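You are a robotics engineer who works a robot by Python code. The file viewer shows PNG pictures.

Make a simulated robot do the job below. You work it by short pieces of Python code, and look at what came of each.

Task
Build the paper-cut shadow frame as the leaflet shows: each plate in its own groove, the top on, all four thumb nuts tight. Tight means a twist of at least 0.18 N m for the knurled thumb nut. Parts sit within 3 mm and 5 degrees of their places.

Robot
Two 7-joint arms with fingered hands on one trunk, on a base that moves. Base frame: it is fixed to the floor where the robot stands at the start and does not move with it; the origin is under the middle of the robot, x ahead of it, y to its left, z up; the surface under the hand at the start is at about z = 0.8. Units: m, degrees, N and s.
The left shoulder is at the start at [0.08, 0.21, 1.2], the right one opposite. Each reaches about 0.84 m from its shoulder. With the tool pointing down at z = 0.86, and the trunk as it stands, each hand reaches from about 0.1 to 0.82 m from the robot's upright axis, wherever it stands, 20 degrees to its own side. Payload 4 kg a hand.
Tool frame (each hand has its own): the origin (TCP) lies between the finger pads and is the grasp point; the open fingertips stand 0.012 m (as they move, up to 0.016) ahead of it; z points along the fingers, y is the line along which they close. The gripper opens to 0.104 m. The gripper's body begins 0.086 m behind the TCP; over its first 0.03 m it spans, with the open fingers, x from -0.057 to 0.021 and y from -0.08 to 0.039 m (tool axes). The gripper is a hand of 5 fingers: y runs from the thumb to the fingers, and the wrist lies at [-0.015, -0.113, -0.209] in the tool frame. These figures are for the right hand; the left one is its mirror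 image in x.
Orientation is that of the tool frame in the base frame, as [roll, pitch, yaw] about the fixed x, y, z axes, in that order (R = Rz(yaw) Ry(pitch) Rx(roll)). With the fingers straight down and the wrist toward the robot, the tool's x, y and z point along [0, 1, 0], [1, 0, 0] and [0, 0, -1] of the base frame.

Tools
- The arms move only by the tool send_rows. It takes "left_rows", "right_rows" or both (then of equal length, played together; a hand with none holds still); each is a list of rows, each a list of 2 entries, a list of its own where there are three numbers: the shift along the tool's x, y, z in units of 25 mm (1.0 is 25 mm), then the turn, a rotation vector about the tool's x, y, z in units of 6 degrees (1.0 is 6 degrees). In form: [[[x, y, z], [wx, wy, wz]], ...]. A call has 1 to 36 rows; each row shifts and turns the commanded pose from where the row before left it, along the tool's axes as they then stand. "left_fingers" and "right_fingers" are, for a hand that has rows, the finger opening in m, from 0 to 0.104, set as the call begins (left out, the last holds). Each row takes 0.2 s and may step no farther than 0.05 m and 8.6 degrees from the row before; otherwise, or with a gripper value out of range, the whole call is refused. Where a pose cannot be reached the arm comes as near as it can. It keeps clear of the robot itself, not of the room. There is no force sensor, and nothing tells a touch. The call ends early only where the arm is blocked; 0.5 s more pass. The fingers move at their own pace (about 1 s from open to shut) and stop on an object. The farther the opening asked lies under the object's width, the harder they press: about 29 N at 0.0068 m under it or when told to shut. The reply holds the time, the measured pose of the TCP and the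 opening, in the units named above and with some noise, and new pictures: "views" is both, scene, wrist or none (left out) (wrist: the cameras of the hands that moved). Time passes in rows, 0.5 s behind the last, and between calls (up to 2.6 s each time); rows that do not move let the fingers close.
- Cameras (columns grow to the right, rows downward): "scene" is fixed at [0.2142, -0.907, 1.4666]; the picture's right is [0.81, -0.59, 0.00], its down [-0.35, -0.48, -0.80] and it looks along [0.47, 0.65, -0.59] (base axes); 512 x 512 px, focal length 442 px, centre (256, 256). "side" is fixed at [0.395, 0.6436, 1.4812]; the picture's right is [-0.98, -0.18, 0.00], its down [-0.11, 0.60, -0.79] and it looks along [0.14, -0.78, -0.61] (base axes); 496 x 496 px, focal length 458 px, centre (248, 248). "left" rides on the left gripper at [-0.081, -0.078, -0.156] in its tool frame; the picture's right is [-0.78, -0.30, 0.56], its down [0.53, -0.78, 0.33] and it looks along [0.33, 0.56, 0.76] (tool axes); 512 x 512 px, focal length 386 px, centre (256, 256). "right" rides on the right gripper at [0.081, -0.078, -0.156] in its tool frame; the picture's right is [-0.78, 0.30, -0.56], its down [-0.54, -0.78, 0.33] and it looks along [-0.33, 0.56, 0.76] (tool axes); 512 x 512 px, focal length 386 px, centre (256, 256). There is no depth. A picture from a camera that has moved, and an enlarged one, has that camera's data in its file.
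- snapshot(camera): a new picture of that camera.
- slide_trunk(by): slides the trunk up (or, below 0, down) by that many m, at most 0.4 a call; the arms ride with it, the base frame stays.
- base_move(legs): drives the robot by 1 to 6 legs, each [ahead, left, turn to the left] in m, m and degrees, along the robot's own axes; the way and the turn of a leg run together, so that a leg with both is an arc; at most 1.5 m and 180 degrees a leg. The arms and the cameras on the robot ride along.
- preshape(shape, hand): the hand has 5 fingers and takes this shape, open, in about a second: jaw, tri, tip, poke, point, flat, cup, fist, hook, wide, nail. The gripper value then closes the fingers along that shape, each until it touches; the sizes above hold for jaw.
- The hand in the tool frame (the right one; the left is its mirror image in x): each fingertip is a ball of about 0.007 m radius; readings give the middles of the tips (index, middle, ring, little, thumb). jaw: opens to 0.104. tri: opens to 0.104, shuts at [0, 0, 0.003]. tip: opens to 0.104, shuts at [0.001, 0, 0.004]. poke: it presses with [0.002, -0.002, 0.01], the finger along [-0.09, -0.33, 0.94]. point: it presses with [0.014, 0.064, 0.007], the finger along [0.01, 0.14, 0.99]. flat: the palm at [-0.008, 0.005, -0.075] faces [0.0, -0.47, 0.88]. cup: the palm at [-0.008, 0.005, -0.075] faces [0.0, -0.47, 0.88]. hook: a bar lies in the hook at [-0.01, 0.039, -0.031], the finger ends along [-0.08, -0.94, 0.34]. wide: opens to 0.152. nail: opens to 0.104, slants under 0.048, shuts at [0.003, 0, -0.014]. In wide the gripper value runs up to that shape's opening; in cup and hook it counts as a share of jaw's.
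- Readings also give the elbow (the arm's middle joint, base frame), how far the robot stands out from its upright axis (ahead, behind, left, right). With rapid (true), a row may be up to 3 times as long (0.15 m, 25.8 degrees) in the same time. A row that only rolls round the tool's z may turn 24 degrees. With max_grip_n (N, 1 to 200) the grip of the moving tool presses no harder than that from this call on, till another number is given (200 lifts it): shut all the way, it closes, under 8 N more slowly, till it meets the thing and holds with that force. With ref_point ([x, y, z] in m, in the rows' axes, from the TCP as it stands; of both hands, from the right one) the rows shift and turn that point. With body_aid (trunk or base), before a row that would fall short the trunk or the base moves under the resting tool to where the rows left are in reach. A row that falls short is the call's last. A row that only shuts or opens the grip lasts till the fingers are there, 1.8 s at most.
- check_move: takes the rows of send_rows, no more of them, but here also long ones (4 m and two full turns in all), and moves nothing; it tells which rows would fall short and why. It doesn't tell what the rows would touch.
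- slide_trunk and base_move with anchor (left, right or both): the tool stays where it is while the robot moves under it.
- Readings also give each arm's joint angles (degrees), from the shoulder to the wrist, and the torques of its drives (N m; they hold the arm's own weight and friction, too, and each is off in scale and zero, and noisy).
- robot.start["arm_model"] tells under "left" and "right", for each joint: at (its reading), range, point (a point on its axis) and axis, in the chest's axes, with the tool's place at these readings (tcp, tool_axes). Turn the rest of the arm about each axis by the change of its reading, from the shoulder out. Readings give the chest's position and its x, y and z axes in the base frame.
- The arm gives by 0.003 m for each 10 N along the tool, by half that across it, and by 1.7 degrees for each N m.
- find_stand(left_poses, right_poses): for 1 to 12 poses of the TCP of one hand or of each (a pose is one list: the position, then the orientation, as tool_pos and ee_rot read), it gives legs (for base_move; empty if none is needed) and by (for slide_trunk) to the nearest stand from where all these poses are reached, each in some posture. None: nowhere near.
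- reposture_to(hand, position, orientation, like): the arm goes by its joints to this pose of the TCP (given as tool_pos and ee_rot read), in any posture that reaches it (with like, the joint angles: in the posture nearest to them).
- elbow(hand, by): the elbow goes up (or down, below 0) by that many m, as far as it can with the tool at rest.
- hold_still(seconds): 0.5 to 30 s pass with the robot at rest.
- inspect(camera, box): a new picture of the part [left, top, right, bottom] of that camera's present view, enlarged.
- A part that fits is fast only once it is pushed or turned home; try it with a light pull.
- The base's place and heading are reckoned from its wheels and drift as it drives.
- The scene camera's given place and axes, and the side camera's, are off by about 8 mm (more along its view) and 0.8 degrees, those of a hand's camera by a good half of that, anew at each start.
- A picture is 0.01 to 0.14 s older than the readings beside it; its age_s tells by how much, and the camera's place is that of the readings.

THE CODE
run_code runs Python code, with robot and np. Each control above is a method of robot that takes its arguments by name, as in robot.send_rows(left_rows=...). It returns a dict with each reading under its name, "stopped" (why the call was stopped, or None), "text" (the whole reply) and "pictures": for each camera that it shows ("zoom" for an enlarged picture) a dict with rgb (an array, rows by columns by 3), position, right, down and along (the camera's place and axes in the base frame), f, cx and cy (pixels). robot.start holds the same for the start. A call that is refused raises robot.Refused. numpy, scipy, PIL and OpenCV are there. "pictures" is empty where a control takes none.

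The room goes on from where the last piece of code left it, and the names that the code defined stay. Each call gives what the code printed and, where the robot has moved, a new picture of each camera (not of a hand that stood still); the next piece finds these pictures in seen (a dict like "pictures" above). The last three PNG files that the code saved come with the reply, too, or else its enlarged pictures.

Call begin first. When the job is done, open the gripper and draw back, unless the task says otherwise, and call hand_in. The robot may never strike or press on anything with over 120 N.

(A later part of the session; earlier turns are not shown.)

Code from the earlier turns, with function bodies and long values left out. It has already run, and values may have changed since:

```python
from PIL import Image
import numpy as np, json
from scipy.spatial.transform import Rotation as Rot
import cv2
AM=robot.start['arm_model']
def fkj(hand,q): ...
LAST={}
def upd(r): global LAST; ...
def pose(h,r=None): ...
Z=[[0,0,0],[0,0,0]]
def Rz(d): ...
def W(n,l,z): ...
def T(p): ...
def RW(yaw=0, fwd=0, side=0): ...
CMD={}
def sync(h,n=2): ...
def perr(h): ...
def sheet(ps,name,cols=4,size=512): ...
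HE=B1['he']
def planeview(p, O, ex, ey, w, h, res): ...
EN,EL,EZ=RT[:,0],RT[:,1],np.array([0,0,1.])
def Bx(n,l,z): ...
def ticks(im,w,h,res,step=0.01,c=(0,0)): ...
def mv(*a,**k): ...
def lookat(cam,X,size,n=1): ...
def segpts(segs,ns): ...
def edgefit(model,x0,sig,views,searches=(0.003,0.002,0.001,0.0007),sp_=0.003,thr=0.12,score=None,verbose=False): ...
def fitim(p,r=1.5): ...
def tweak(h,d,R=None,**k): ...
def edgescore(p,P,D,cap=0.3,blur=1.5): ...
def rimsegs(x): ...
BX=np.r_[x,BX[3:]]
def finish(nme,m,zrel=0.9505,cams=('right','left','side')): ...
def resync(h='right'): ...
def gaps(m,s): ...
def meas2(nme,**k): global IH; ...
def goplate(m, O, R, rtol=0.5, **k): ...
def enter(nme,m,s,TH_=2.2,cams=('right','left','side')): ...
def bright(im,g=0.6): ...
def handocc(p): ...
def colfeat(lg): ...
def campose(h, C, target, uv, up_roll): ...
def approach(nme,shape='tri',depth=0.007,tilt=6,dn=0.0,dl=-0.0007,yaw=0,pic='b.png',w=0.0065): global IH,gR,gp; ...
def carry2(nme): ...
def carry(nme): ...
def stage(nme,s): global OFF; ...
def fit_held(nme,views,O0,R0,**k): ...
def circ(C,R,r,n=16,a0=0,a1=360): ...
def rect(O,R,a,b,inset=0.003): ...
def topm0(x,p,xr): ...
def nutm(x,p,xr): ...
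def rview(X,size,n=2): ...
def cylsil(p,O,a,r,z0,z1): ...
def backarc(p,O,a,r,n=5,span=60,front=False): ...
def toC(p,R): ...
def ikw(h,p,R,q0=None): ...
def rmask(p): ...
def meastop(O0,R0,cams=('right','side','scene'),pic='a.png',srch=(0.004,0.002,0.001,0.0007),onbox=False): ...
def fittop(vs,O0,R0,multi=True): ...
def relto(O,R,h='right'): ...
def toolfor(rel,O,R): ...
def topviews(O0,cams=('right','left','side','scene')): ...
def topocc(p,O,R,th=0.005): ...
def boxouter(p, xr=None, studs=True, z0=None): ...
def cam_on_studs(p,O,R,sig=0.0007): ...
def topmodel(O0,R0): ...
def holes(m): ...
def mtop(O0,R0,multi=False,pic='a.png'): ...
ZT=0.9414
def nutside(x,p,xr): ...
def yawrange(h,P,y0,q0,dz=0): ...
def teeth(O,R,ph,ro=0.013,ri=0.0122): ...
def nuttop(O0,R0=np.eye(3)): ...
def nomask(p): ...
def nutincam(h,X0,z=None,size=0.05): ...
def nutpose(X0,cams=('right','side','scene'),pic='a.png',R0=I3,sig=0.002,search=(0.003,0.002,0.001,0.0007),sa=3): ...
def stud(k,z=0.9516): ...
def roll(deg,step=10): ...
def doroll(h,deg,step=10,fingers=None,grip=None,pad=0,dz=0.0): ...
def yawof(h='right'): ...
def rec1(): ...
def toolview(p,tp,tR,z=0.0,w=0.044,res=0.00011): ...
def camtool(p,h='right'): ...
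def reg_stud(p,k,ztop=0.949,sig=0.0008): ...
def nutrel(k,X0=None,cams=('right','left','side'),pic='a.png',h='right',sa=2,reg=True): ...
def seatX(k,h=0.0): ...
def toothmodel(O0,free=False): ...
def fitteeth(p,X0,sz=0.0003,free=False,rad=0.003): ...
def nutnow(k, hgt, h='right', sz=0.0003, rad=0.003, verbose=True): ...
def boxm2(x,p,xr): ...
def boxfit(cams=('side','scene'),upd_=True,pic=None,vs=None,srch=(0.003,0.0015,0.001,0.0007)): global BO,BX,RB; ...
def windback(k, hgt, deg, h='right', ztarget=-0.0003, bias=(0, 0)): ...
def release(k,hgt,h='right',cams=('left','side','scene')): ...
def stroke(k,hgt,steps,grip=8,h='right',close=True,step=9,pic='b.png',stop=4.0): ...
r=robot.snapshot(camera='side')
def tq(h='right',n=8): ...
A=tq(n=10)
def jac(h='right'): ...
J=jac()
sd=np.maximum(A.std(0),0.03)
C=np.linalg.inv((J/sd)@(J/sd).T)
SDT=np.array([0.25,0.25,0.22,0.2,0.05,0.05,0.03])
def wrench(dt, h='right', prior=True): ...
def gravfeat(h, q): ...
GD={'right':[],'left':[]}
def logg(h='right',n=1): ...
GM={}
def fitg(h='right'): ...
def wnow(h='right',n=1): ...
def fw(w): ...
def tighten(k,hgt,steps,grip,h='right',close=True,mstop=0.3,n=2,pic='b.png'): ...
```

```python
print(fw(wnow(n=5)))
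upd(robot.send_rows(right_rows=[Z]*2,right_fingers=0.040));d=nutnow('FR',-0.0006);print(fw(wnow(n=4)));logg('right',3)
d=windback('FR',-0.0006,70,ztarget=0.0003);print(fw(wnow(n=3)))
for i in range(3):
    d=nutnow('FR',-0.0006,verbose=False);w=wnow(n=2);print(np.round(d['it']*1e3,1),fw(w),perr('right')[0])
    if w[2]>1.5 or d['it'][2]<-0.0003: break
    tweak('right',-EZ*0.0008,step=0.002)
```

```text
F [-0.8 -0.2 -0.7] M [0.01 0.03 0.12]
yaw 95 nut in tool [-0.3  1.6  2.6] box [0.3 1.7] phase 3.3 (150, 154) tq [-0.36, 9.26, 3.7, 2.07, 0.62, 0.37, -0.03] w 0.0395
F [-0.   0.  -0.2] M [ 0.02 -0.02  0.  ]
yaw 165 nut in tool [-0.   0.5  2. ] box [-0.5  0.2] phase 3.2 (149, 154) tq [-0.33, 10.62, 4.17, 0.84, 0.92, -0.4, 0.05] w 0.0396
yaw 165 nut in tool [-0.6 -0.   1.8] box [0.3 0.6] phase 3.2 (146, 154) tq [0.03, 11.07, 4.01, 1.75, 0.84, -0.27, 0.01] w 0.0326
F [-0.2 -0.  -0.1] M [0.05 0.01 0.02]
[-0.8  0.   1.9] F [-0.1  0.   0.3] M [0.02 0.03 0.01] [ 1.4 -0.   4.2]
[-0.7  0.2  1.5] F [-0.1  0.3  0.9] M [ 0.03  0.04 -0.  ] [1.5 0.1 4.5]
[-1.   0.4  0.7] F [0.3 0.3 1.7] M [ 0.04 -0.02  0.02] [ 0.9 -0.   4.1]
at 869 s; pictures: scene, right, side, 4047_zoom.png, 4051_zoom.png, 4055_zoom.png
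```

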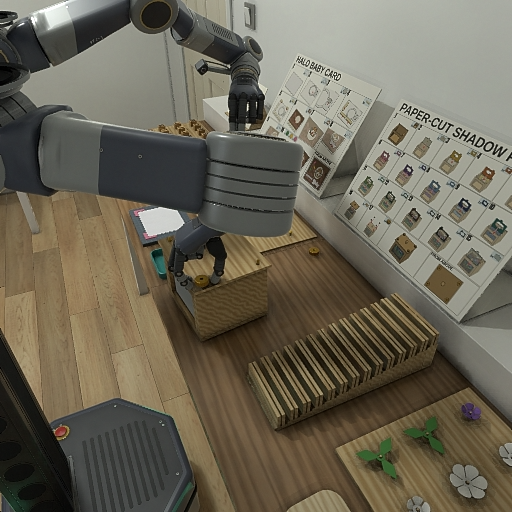

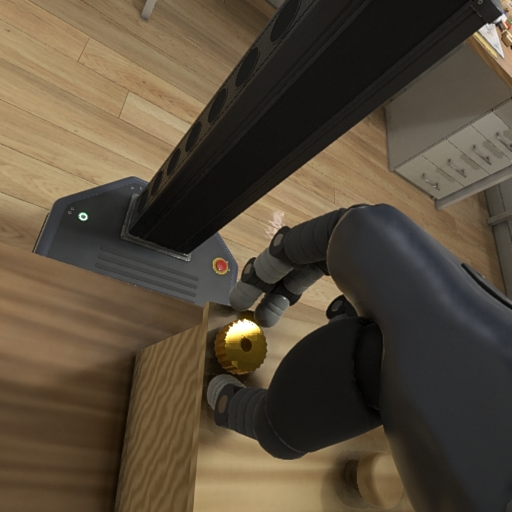

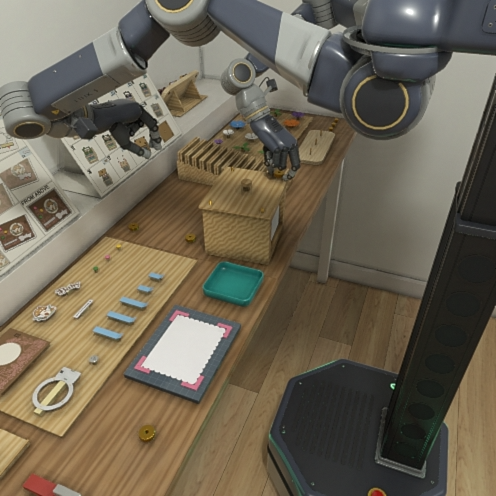

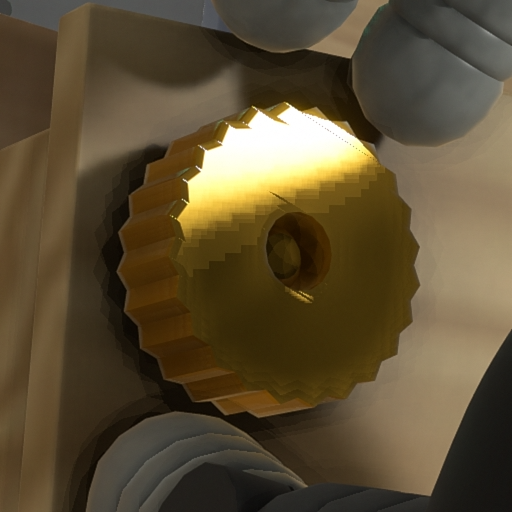

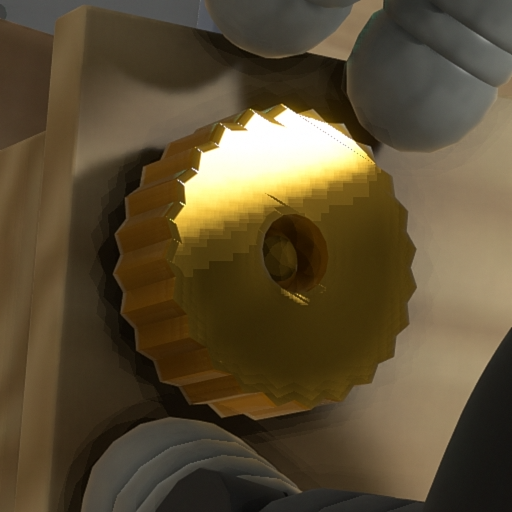

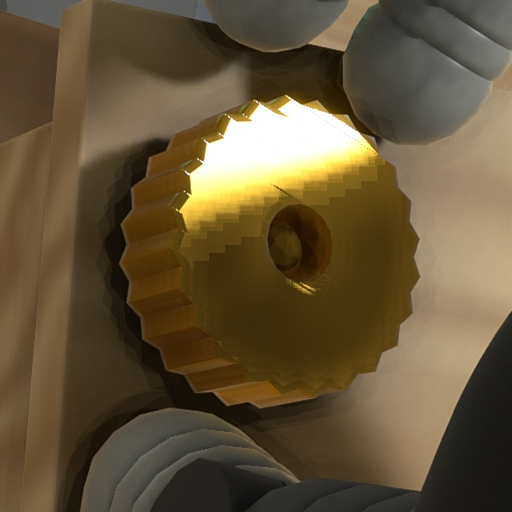

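```python
d=tighten('FR',-0.0006,[10]*7,18,mstop=0.30)
boxfit(('side',),upd_=False)
```

```text
start yaw 165 ph 3.2 [-1.2  0.9  0.8] F [-0.7  1.8  2.3] M [0.04 0.01 0.02]
  yaw 155 hand 10.0 nut -0.0 (+-0.0) [-1.5  0.2  0.3] 123 F [-2.1  2.7  2.6] M [ 0.04 -0.01  0.08] 0.0151
  yaw 145 hand 20.0 nut 5.0 (+5.0) [-2.7  0.6  0.9] 136 F [-3.2  1.6  3.3] M [ 0.02 -0.01  0.18] 0.0154
  yaw 135 hand 30.0 nut 14.8 (+9.8) [-2.4  0.2 -0. ] 132 F [-4.1  1.9  3.1] M [-0.02 -0.01  0.23] 0.0156
  yaw 125 hand 40.0 nut 22.1 (+7.3) [-2.6  0.  -0.2] 132 F [-4.   0.8  1.9] M [-0.01 -0.    0.22] 0.0155
  yaw 115 hand 50.0 nut 30.8 (+8.7) [-2.5 -0.  -0.3] 133 F [-3.4 -0.4  1.7] M [-0.03  0.02  0.23] 0.0147
  yaw 105 hand 60.0 nut 40.2 (+9.4) [-2.7  0.1  0.2] 141 F [-4.2 -0.3  1.7] M [-0.01 -0.04  0.31] 0.0146
box shift [ 0.3 -0.7] yaw 0.04 [(111, 136)] [0.17 0.73 0.06]
at 880 s; pictures: scene, right, side, b.png
```

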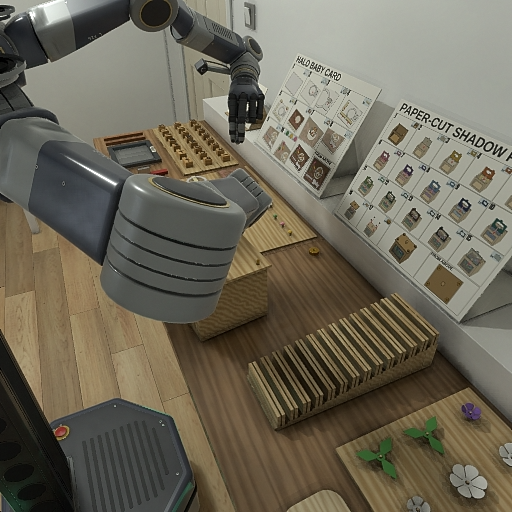

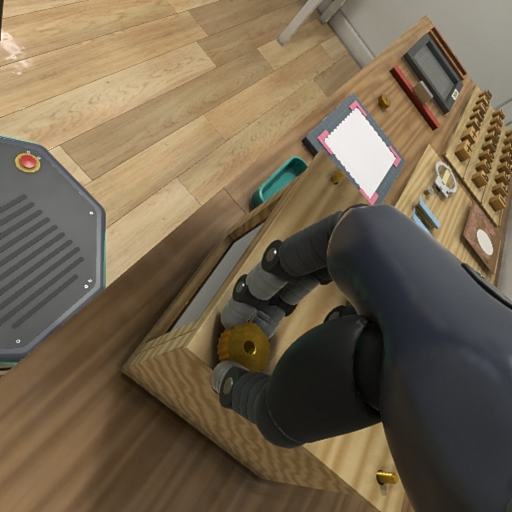

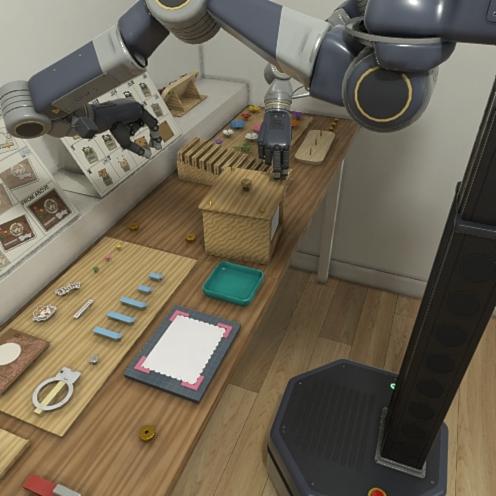

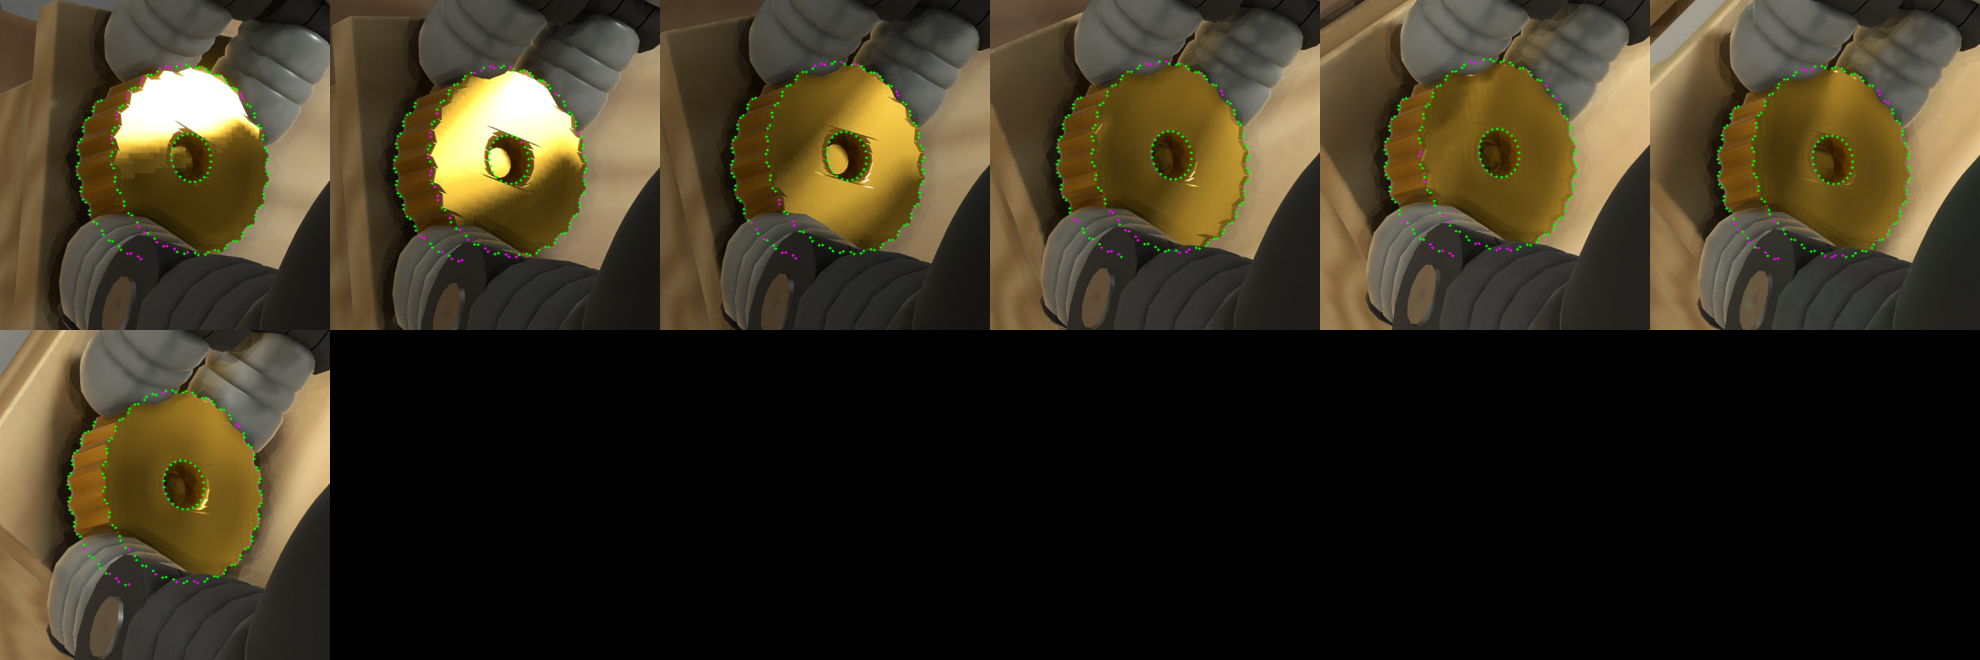

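```python
A1=tq(n=8);print(fw(wrench(A1.mean(0)-np.c_[gravfeat('right',np.array(LAST['right_joint angles'])),np.eye(7)]@GM['right'])))
d=nutnow('FR',-0.0007)
upd(robot.send_rows(right_rows=[Z]*3,right_fingers=0.040))
A0=tq(n=8);d=nutnow('FR',-0.0007)
print(np.round(A1.mean(0)-A0.mean(0),3));print('diff',fw(wrench(A1.mean(0)-A0.mean(0))),'no prior',fw(wrench(A1.mean(0)-A0.mean(0),prior=False)));print(fw(wnow(n=1)))
mn=nutrel('FR',seatX('FR',-0.0007),cams=('left','side'),reg=False,sa=0.3)
```

```text
F [-4.  -0.2  1.5] M [ 0.01 -0.    0.2 ]
yaw 105 nut in tool [-2.2 -0.   0.3] box [2.1 0.4] phase 6.3 (135, 154) tq [0.08, 9.81, 4.51, 0.68, 0.37, 1.1, -0.03] w 0.0148
yaw 105 nut in tool [-1.2  1.7  0.9] box [0.9 1.9] phase 6.4 (151, 154) tq [-0.41, 8.85, 3.5, 1.73, 0.54, 0.36, -0.05] w 0.0405
[ 0.166  0.457  1.444 -1.291 -0.215  1.041 -0.008]
diff F [-4.2 -0.1 -0.2] M [0.   0.   0.17] no prior F [-4.2 -0.1 -0.2] M [0.01 0.02 0.16]
F [-0.7  0.8  3.1] M [ 0.    0.03 -0.02]
yaw 105 nut-seat [-1.6 -0.9  0.2] n [-0.   0.1] inhand [ 0.9 -0.   0.3] [85, 22] tcp [-0.7 -0.7  0.5] tq [0.54, 0.36, -0.05] w 0.0405
at 890 s; pictures: scene, right, side, a.png
```

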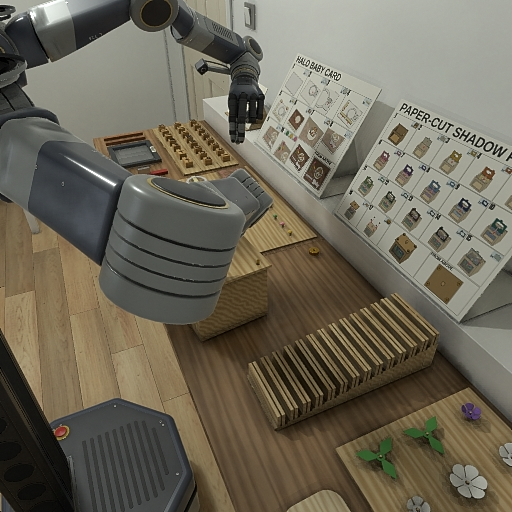

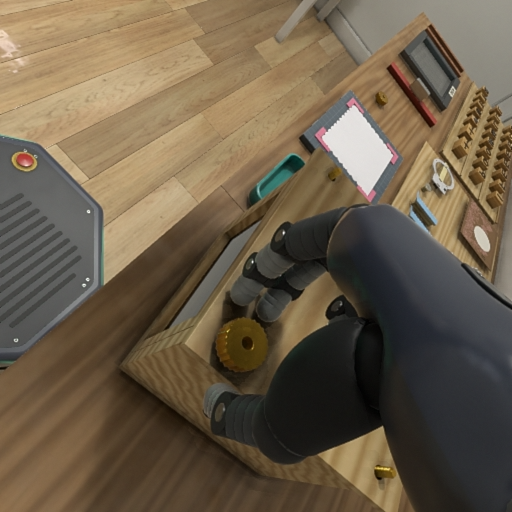

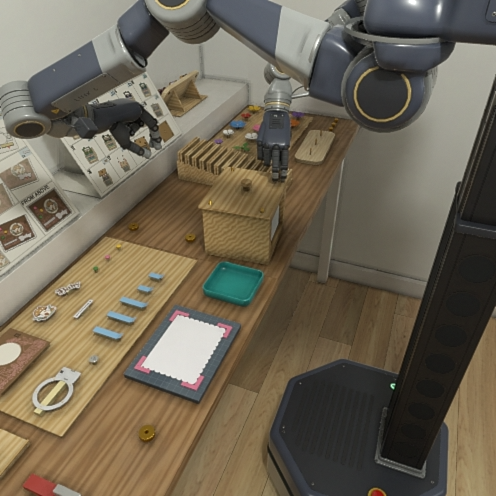

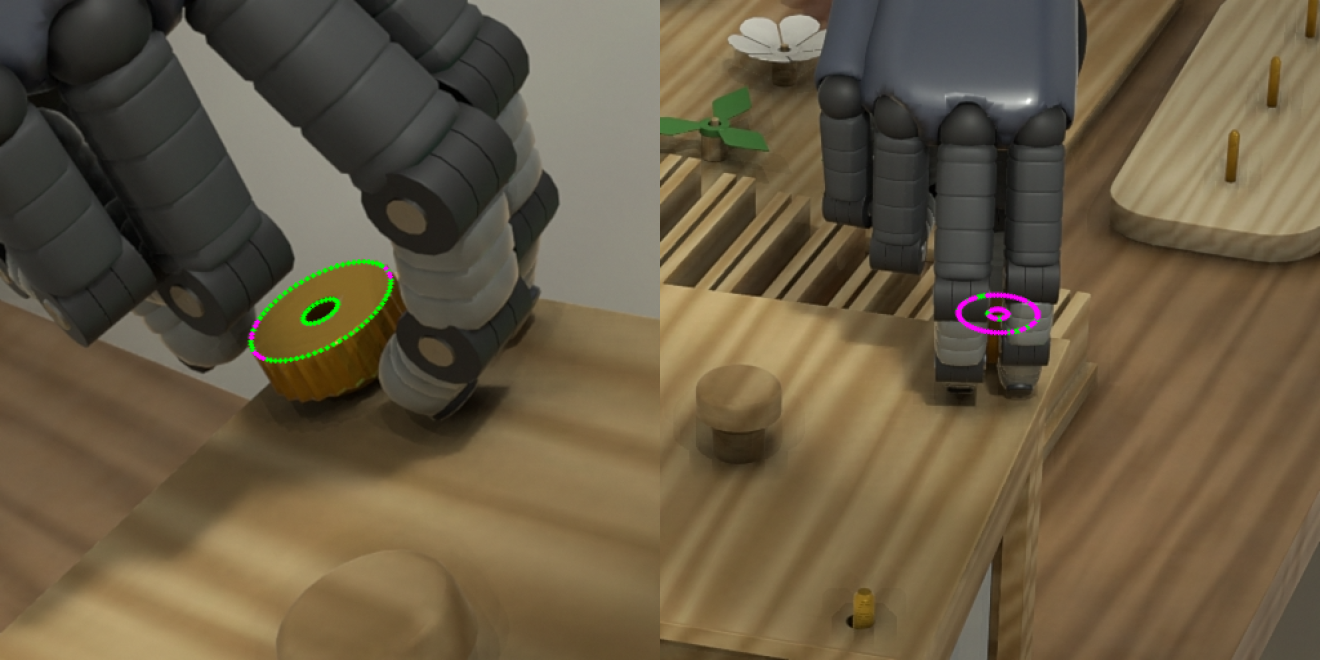

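```python
def tighten(k,hgt,steps,grip,h='right',close=True,mstop=0.3,n=3,pic='b.png',fz=0.0):
    if close: upd(robot.send_rows(**{h+'_rows':[Z]*5,h+'_fingers':0.0,'max_grip_n':grip}))
    d=nutnow(k,hgt,h,verbose=False);ph=d['ph'];ims=[fitim(d['p'])];w=wnow(h,2);print('  start yaw %.0f ph %.1f'%(yawof(h),ph),np.round(d['it']*1e3,1),fw(w));tot=0;mv_=0;log=[]
    for a in steps:
        sh=np.clip(-np.r_[w[:2],0]*0.00018,-0.0007,0.0007)
        if w[2]>4: sh[2]=-0.0003
        nr=int(np.ceil(a/5));p,R=CMD[h]
        rows=[[list(sh/nr/0.025),[0,0,a/nr/6]] for i in range(nr)]
        upd(robot.send_rows(**{h+'_rows':rows,'max_grip_n':grip}));CMD[h]=(p+R@sh,R@Rz(a))
        tot+=a;w1=wnow(h,1);w=wnow(h,n)
        d=nutnow(k,hgt,h,verbose=False);ims.append(fitim(d['p']))
        moved=(ph-d['ph']+(15-a)/2)%15-(15-a)/2;ph=d['ph'];mv_+=moved
        Mz=w[5]-(d['it'][0]*w[1]-d['it'][1]*w[0])
        print('  yaw %.0f hand %.1f nut %.1f (+%.1f)'%(yawof(h),tot,mv_,moved),np.round(d['it']*1e3,1),d['info'][0],fw(w),'Mz %.2f first %.2f'%(Mz,w1[5]),LAST[h+'_gripper_width']);log.append((tot,mv_,Mz))
        if len(log)>1 and (log[-1][2]+log[-2][2])/2>mstop: break
    if pic: sheet(ims,pic,min(len(ims),6),330)
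    d['w']=w;d['tot']=tot;d['moved']=mv_;d['log']=log;return d
def touchdown(k,hgt,h='right'):
    for i in range(5):
        d=nutnow(k,hgt,h,verbose=False);w=wnow(h,2);print(np.round(d['it']*1e3,1),fw(w))
        if w[2]>1.3 or d['it'][2]<-0.0003: break
        tweak(h,np.r_[d['off'][:2]*0.4,-0.0008],step=0.002)
d=windback('FR',-0.0007,65,ztarget=0.0007);logg('right',1)
touchdown('FR',-0.0007)
d=tighten('FR',-0.0007,[10]*8,24,mstop=0.31)
boxfit(('side',),upd_=False)
```

```text
yaw 170 nut in tool [-0.5  0.3  1. ] box [-0.2  0.6] phase 6.3 (150, 154) tq [-0.18, 10.52, 3.49, 1.1, 0.77, -0.28, 0.03] w 0.041
yaw 169 nut in tool [-1.1 -0.1  1.3] box [0.4 1. ] phase 6.1 (147, 154) tq [-0.46, 10.96, 3.71, 1.48, 0.78, -0.19, 0.04] w 0.0317
[-1.1 -0.1  1.3] F [-0.3  0.4  0.9] M [0.07 0.04 0.01]
[-0.9  0.1  1.2] F [-0.5  0.7  2. ] M [ 0.01  0.03 -0.03]
  start yaw 169 ph 6.0 [-0.3 -0.1  0.2] F [ 0.5 -0.2  1.9] M [ 0.02  0.03 -0.  ]
  yaw 160 hand 10.0 nut 0.0 (+0.0) [-2.7 -0.2 -0.2] 122 F [-3.8  0.5  2.3] M [0.02 0.01 0.14] Mz 0.14 first 0.14 0.016
  yaw 150 hand 20.0 nut 0.5 (+0.5) [-2.4 -0.8 -0.3] 123 F [-3.1 -1.4  0.5] M [0.03 0.   0.08] Mz 0.08 first 0.12 0.0152
  yaw 140 hand 30.0 nut 3.9 (+3.4) [ 3.8 -1.3  1. ] 139 F [ 0.8 -1.1  1.2] M [0.07 0.01 0.14] Mz 0.14 first 0.21 0.0136
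  yaw 130 hand 40.0 nut 4.1 (+0.2) [-0.3  0.2  1. ] 133 F [ 2.5 -1.7  0.6] M [-0.   -0.01  0.14] Mz 0.14 first 0.11 0.015
  yaw 120 hand 50.0 nut 4.4 (+0.3) [-0.1 -0.3  0.4] 145 F [ 2.7 -0.7  1.3] M [ 0.02 -0.01  0.23] Mz 0.23 first 0.25 0.0151
  yaw 110 hand 60.0 nut 5.1 (+0.7) [ 2.7 -2.1 -0.6] 109 F [ 4.8 -1.7  1.7] M [0.02 0.02 0.27] Mz 0.27 first 0.43 0.0149
  yaw 99 hand 70.0 nut 14.2 (+9.1) [ 2.  -1.1 -0.4] 86 F [ 4.8 -1.6  1.4] M [ 0.   -0.03  0.1 ] Mz 0.10 first 0.19 0.0
  yaw 90 hand 80.0 nut 16.8 (+2.6) [0.6 1.  0.3] 99 F [ 0.5 -0.5 -0.6] M [ 0.02  0.   -0.  ] Mz -0.00 first -0.01 0.0
box shift [ 0.2 -1. ] yaw 0.17 [(27, 136)] [0.47 1.96 0.16]
at 911 s; pictures: scene, right, side, b.png
```

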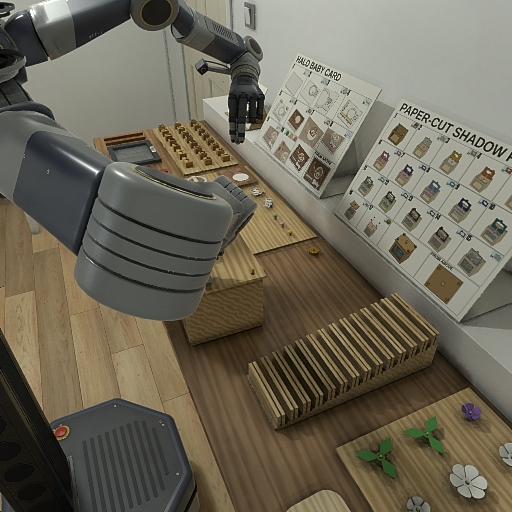

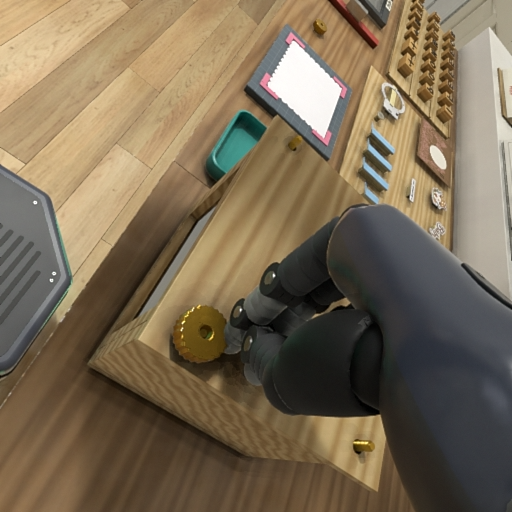

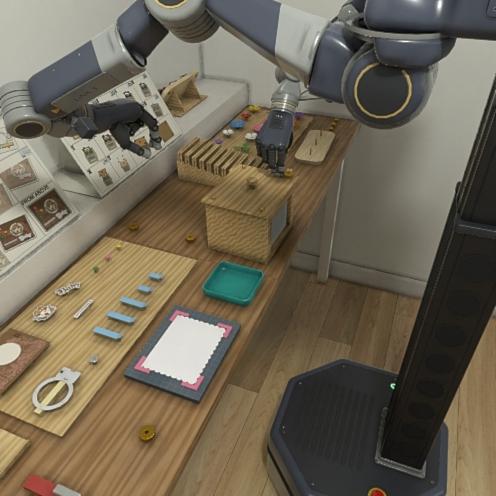

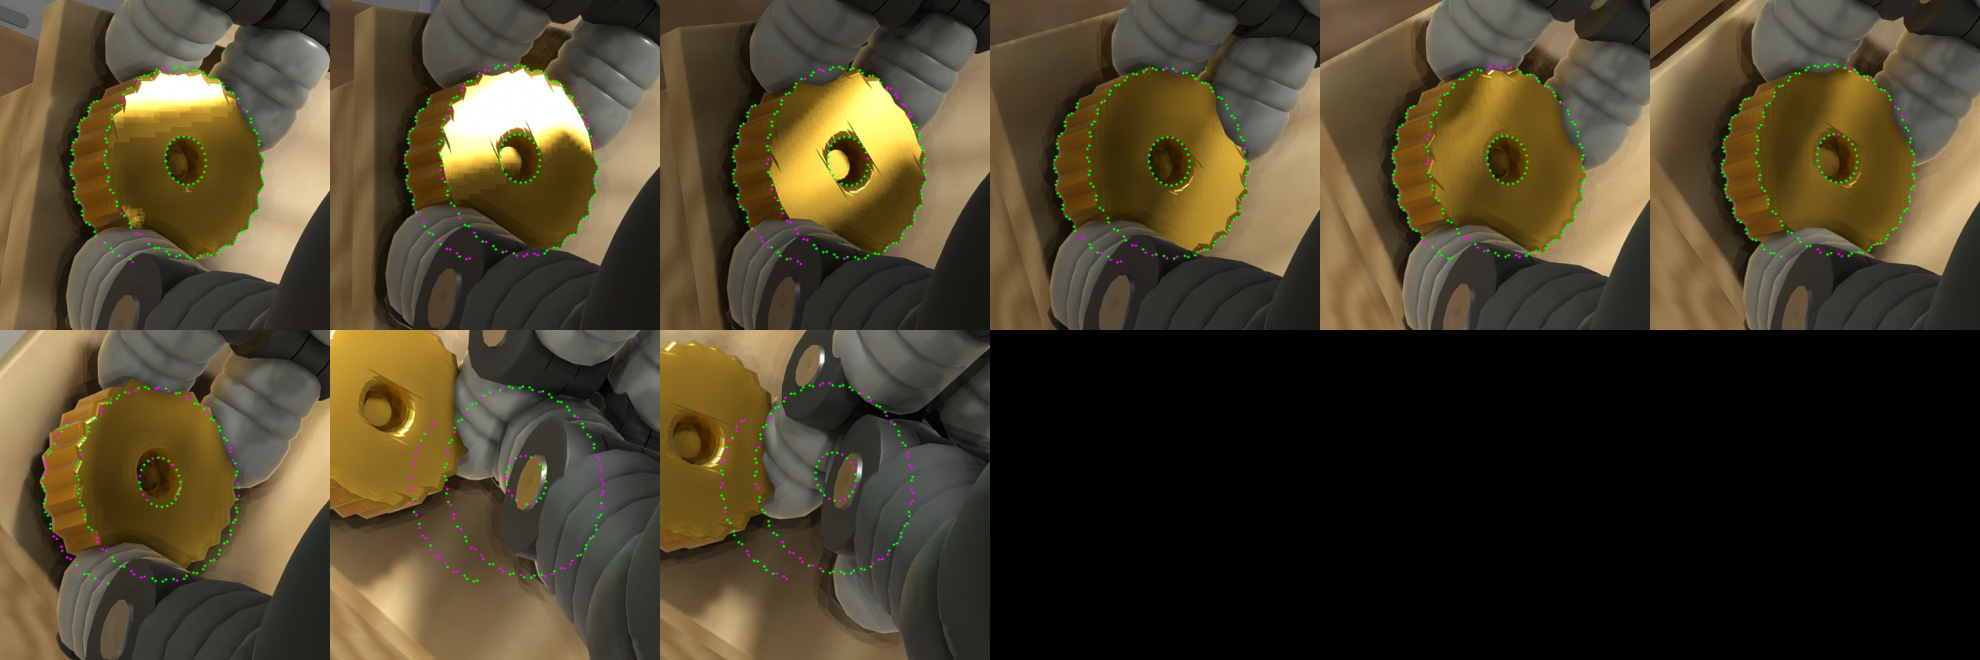

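```python
sync('right',1)
tweak('right',-CMD['right'][1][:,0]*0.002,step=0.002)
tweak('right',EZ*0.05,step=0.008,pad=1)
mv('right',(CMD['right'][0]+EZ*0.01+EN*0.01,RW(20)),fingers=0.04,rstep=8,pad=2)
vs=[lookat(c,Bx(-0.02,0,0.88),0.32,2) for c in('side','scene')]
def boxm3(x,p,xr):
    O=np.array([x[0],x[1],0]);R=Rz(x[2]);S=boxm2(x,p,xr)
    return S+topmodel(O+EZ*ZT,R@Rz(90))(np.zeros(6),p,None)[:4]
def boxsearch(vs,rng=0.03,ya=12):
    best=[]
    for yw in np.arange(-ya,ya+.1,1.5):
        x=np.r_[BX[:2],BX[2]+yw];PD=[]
        for p in vs:
            S=boxm3(x,p,x);PD.append(segpts(S,[max(2,int(np.linalg.norm(b-a)/0.006)) for a,b in S]))
        for dx in np.arange(-rng,rng+1e-9,0.002):
            for dy in np.arange(-rng,rng+1e-9,0.002):
                best.append((sum(edgescore(p,P+[dx,dy,0],D,cap=0.1,blur=3.0) for p,(P,D) in zip(vs,PD)),x[0]+dx,x[1]+dy,x[2]))
    best.sort(reverse=True);return best[:3]
b=boxsearch(vs);print(b)
BXold=BX.copy()
x,sd,info=edgefit(boxm3,b[0][1:],[.003,.003,1.5],vs,searches=(0.003,0.0015,0.001,0.0007),sp_=0.002)
print(np.round(T(np.r_[x[:2]-BX[:2],0])*1e3,1),x[2]-BX[2],info)
BX=np.r_[x,BX[3:]];BO=np.array([BX[0],BX[1],0]);RB=Rz(BX[2])
boxfit(vs=vs,pic='a.png',srch=(0.0015,0.001,0.0007));print(T(BO),[np.round(T(Bx(sn*0.078,sl*0.088,0)),3) for sn in(1,-1) for sl in(1,-1)])
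```

```text
[(np.float64(30.85859833497451), np.float64(0.5473026964845047), np.float64(-0.276378770787591), np.float64(-14.642061657002987)), (np.float64(30.481077381606212), np.float64(0.5493026964845047), np.float64(-0.274378770787591), np.float64(-14.642061657002987)), (np.float64(29.66352845188548), np.float64(0.5493026964845047), np.float64(-0.276378770787591), np.float64(-14.642061657002987))]
[ -9.1 -13.2   0. ] -8.812935543131704 [(281, 477), (301, 477)]
box shift [-0.1  0.1] yaw 0.37 [(108, 136), (112, 136)] [0.05 0.12 0.04]
[ 0.5892 -0.1701  0.    ] [array([ 0.672, -0.087,  0.   ]), array([ 0.662, -0.263,  0.   ]), array([ 0.517, -0.078,  0.   ]), array([ 0.506, -0.253,  0.   ])]
at 917 s; pictures: scene, right, side, a.png
```

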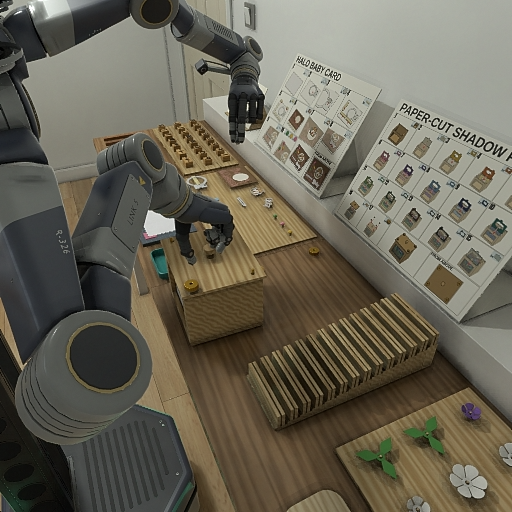

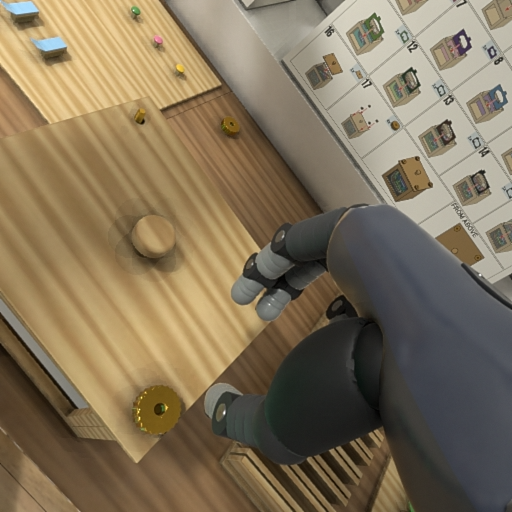

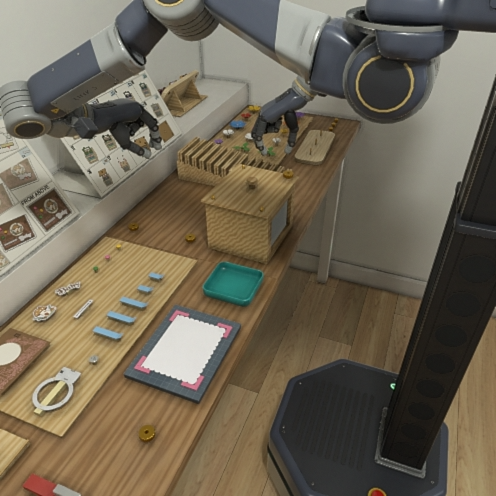

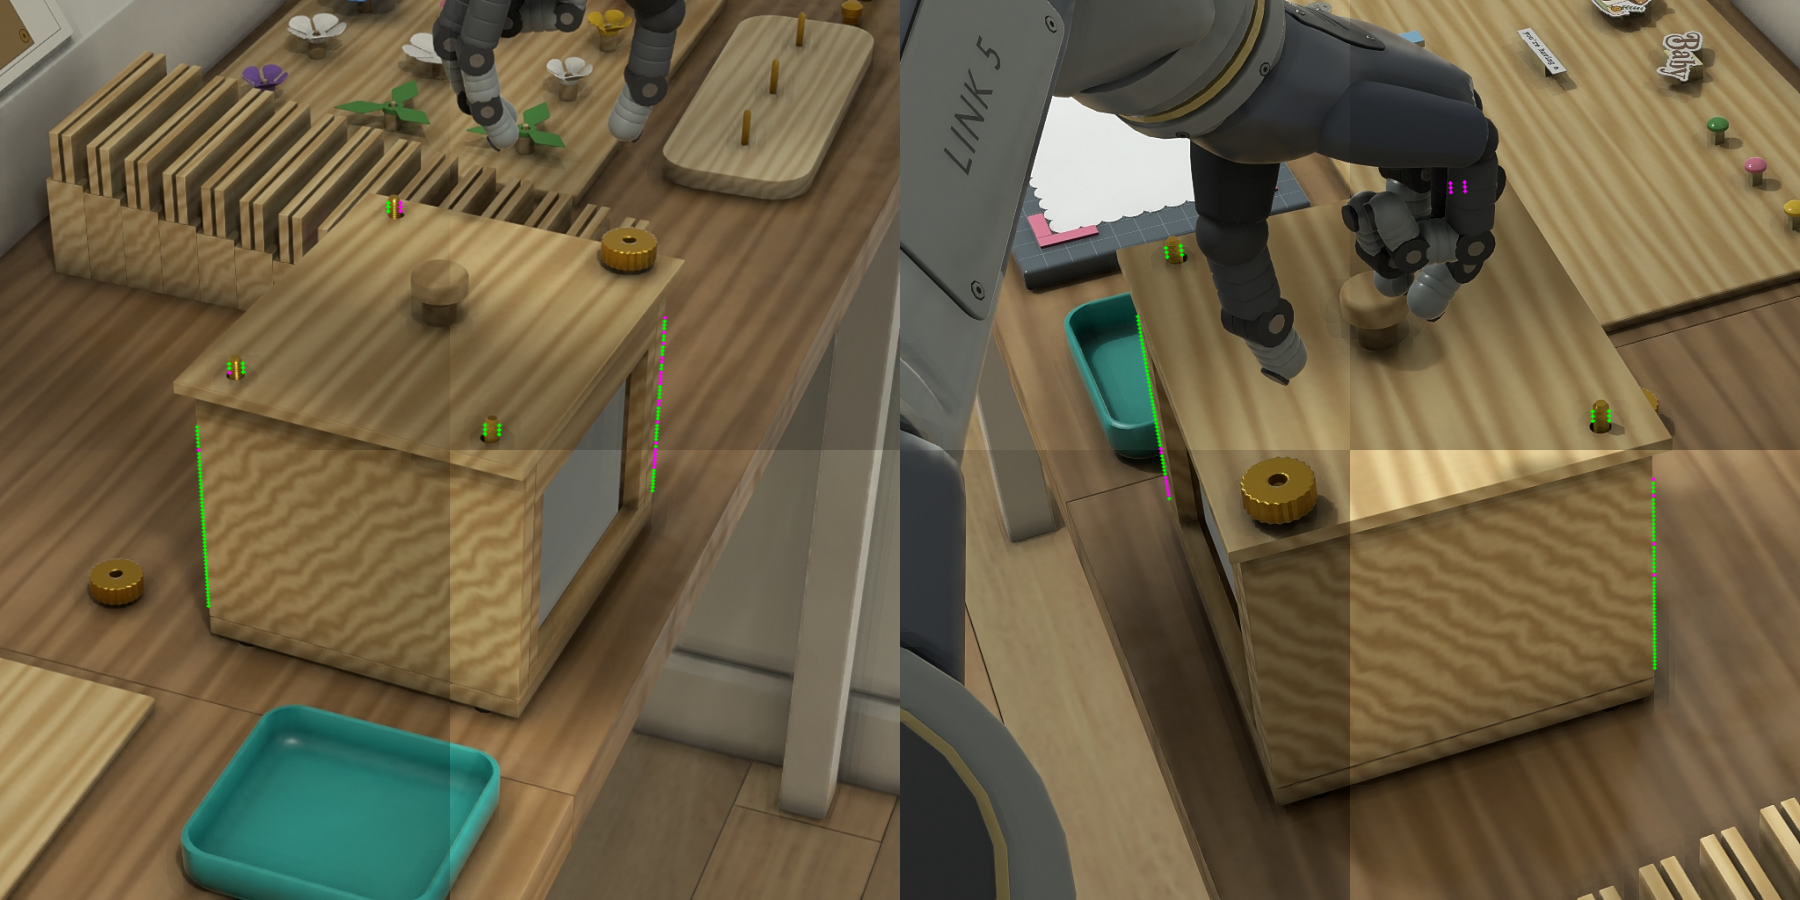

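```python
ims=[]
for p in [lookat('side',W(0.52,-0.16,0.8),0.34,2),lookat('scene',W(0.52,-0.16,0.8),0.34,2)]:
    im=ticks(planeview(p,W(0.55,-0.16,0.798),-EL,EN,0.32,0.32,0.0005),0.32,0.32,0.0005,0.01,c=(0.16,0.55));ims.append(im)
def nutflat(p,X,w=0.034,res=0.00007):
    im=planeview(p,X,-RB[:,1],RB[:,0],w,w,res).astype(np.float32);g=im.mean(2);hp=g-cv2.GaussianBlur(g,(0,0),8)
    return np.clip(im*0.6+60+hp[...,None]*3,0,255).astype(np.uint8)
d=nutnow('FR',-0.0007);print('phase in box',(d['ph']-BX[2])%15,'before the slip',(1.1-BXold[2])%15)
ims.append(nutflat(d['p'],d['X']))
sheet(ims,'a.png',3,640)
```

```text
yaw 20 nut in tool [  6.2 -32.2  59.4] box [-32.2  -6.8] phase 0.2 (153, 154) tq [-0.27, 6.04, 2.66, 4.34, -0.47, 0.59, -0.05] w 0.0396
phase in box 14.333095576513202 before the slip 6.742061657002987
at 917 s; pictures: a.png
```

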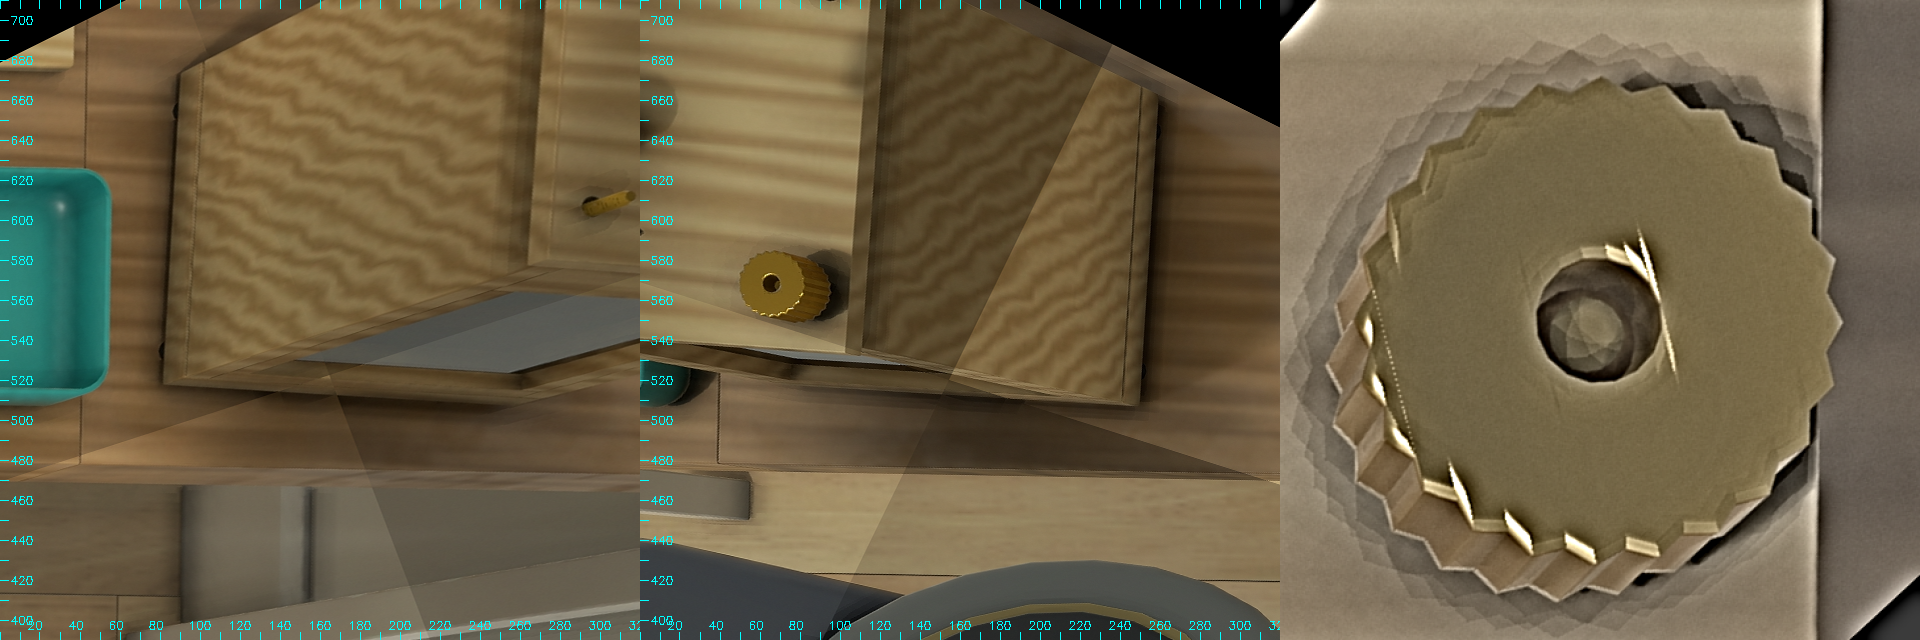

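```python
B=np.asarray(Image.open('b.png'));print(B.shape)
# undo the hand camera's slant for the tiles of the last sheet, and turn them into the box frame
C,Rc=HE['right'];c0=Rc.T@(np.array([-0.001,0,0])-C)
Jm=np.array([Rc[:2,0]-c0[0]/c0[2]*Rc[:2,2],Rc[:2,1]-c0[1]/c0[2]*Rc[:2,2]])
byaw=BXold[2]+10.6
out=[]
for i,(yw,cu,cv) in enumerate([(169.3,186,160),(159.6,190,160),(149.6,188,158),(139.6,178,160),(129.6,186,160),(119.6,187,157),(109.6,155,147),(99.4,58,80),(89.6,30,110)]):
    t=B[(i//6)*330:(i//6+1)*330,(i%6)*330:(i%6+1)*330]
    a=np.radians(yw-(byaw if i<7 else BX[2]+10.6));ey=np.array([np.cos(a),np.sin(a)]);ex=np.array([-np.sin(a),np.cos(a)])
    u,v=np.meshgrid(np.arange(440)-220.,np.arange(440)-220.);n_,l_=-v*0.3,-u*0.3
    tx=n_*ex[0]+l_*ex[1];ty=n_*ey[0]+l_*ey[1]
    o=cv2.remap(t,(cu+Jm[0,0]*tx+Jm[0,1]*ty).astype(np.float32),(cv+Jm[1,0]*tx+Jm[1,1]*ty).astype(np.float32),cv2.INTER_CUBIC)
    for an,col in((14.3,(255,0,0)),(29.3,(0,0,255))):
        s,c=np.sin(np.radians(an)),np.cos(np.radians(an));x0=60 if an<20 else 380;cv2.line(o,(int(x0-s*100),int(220-c*100)),(int(x0+s*100),int(220+c*100)),col,1,cv2.LINE_AA)
    out.append(o)
sheet(out,'c.png',5,400)
```

```text
(660, 1980, 3)
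at 917 s; pictures: c.png
```

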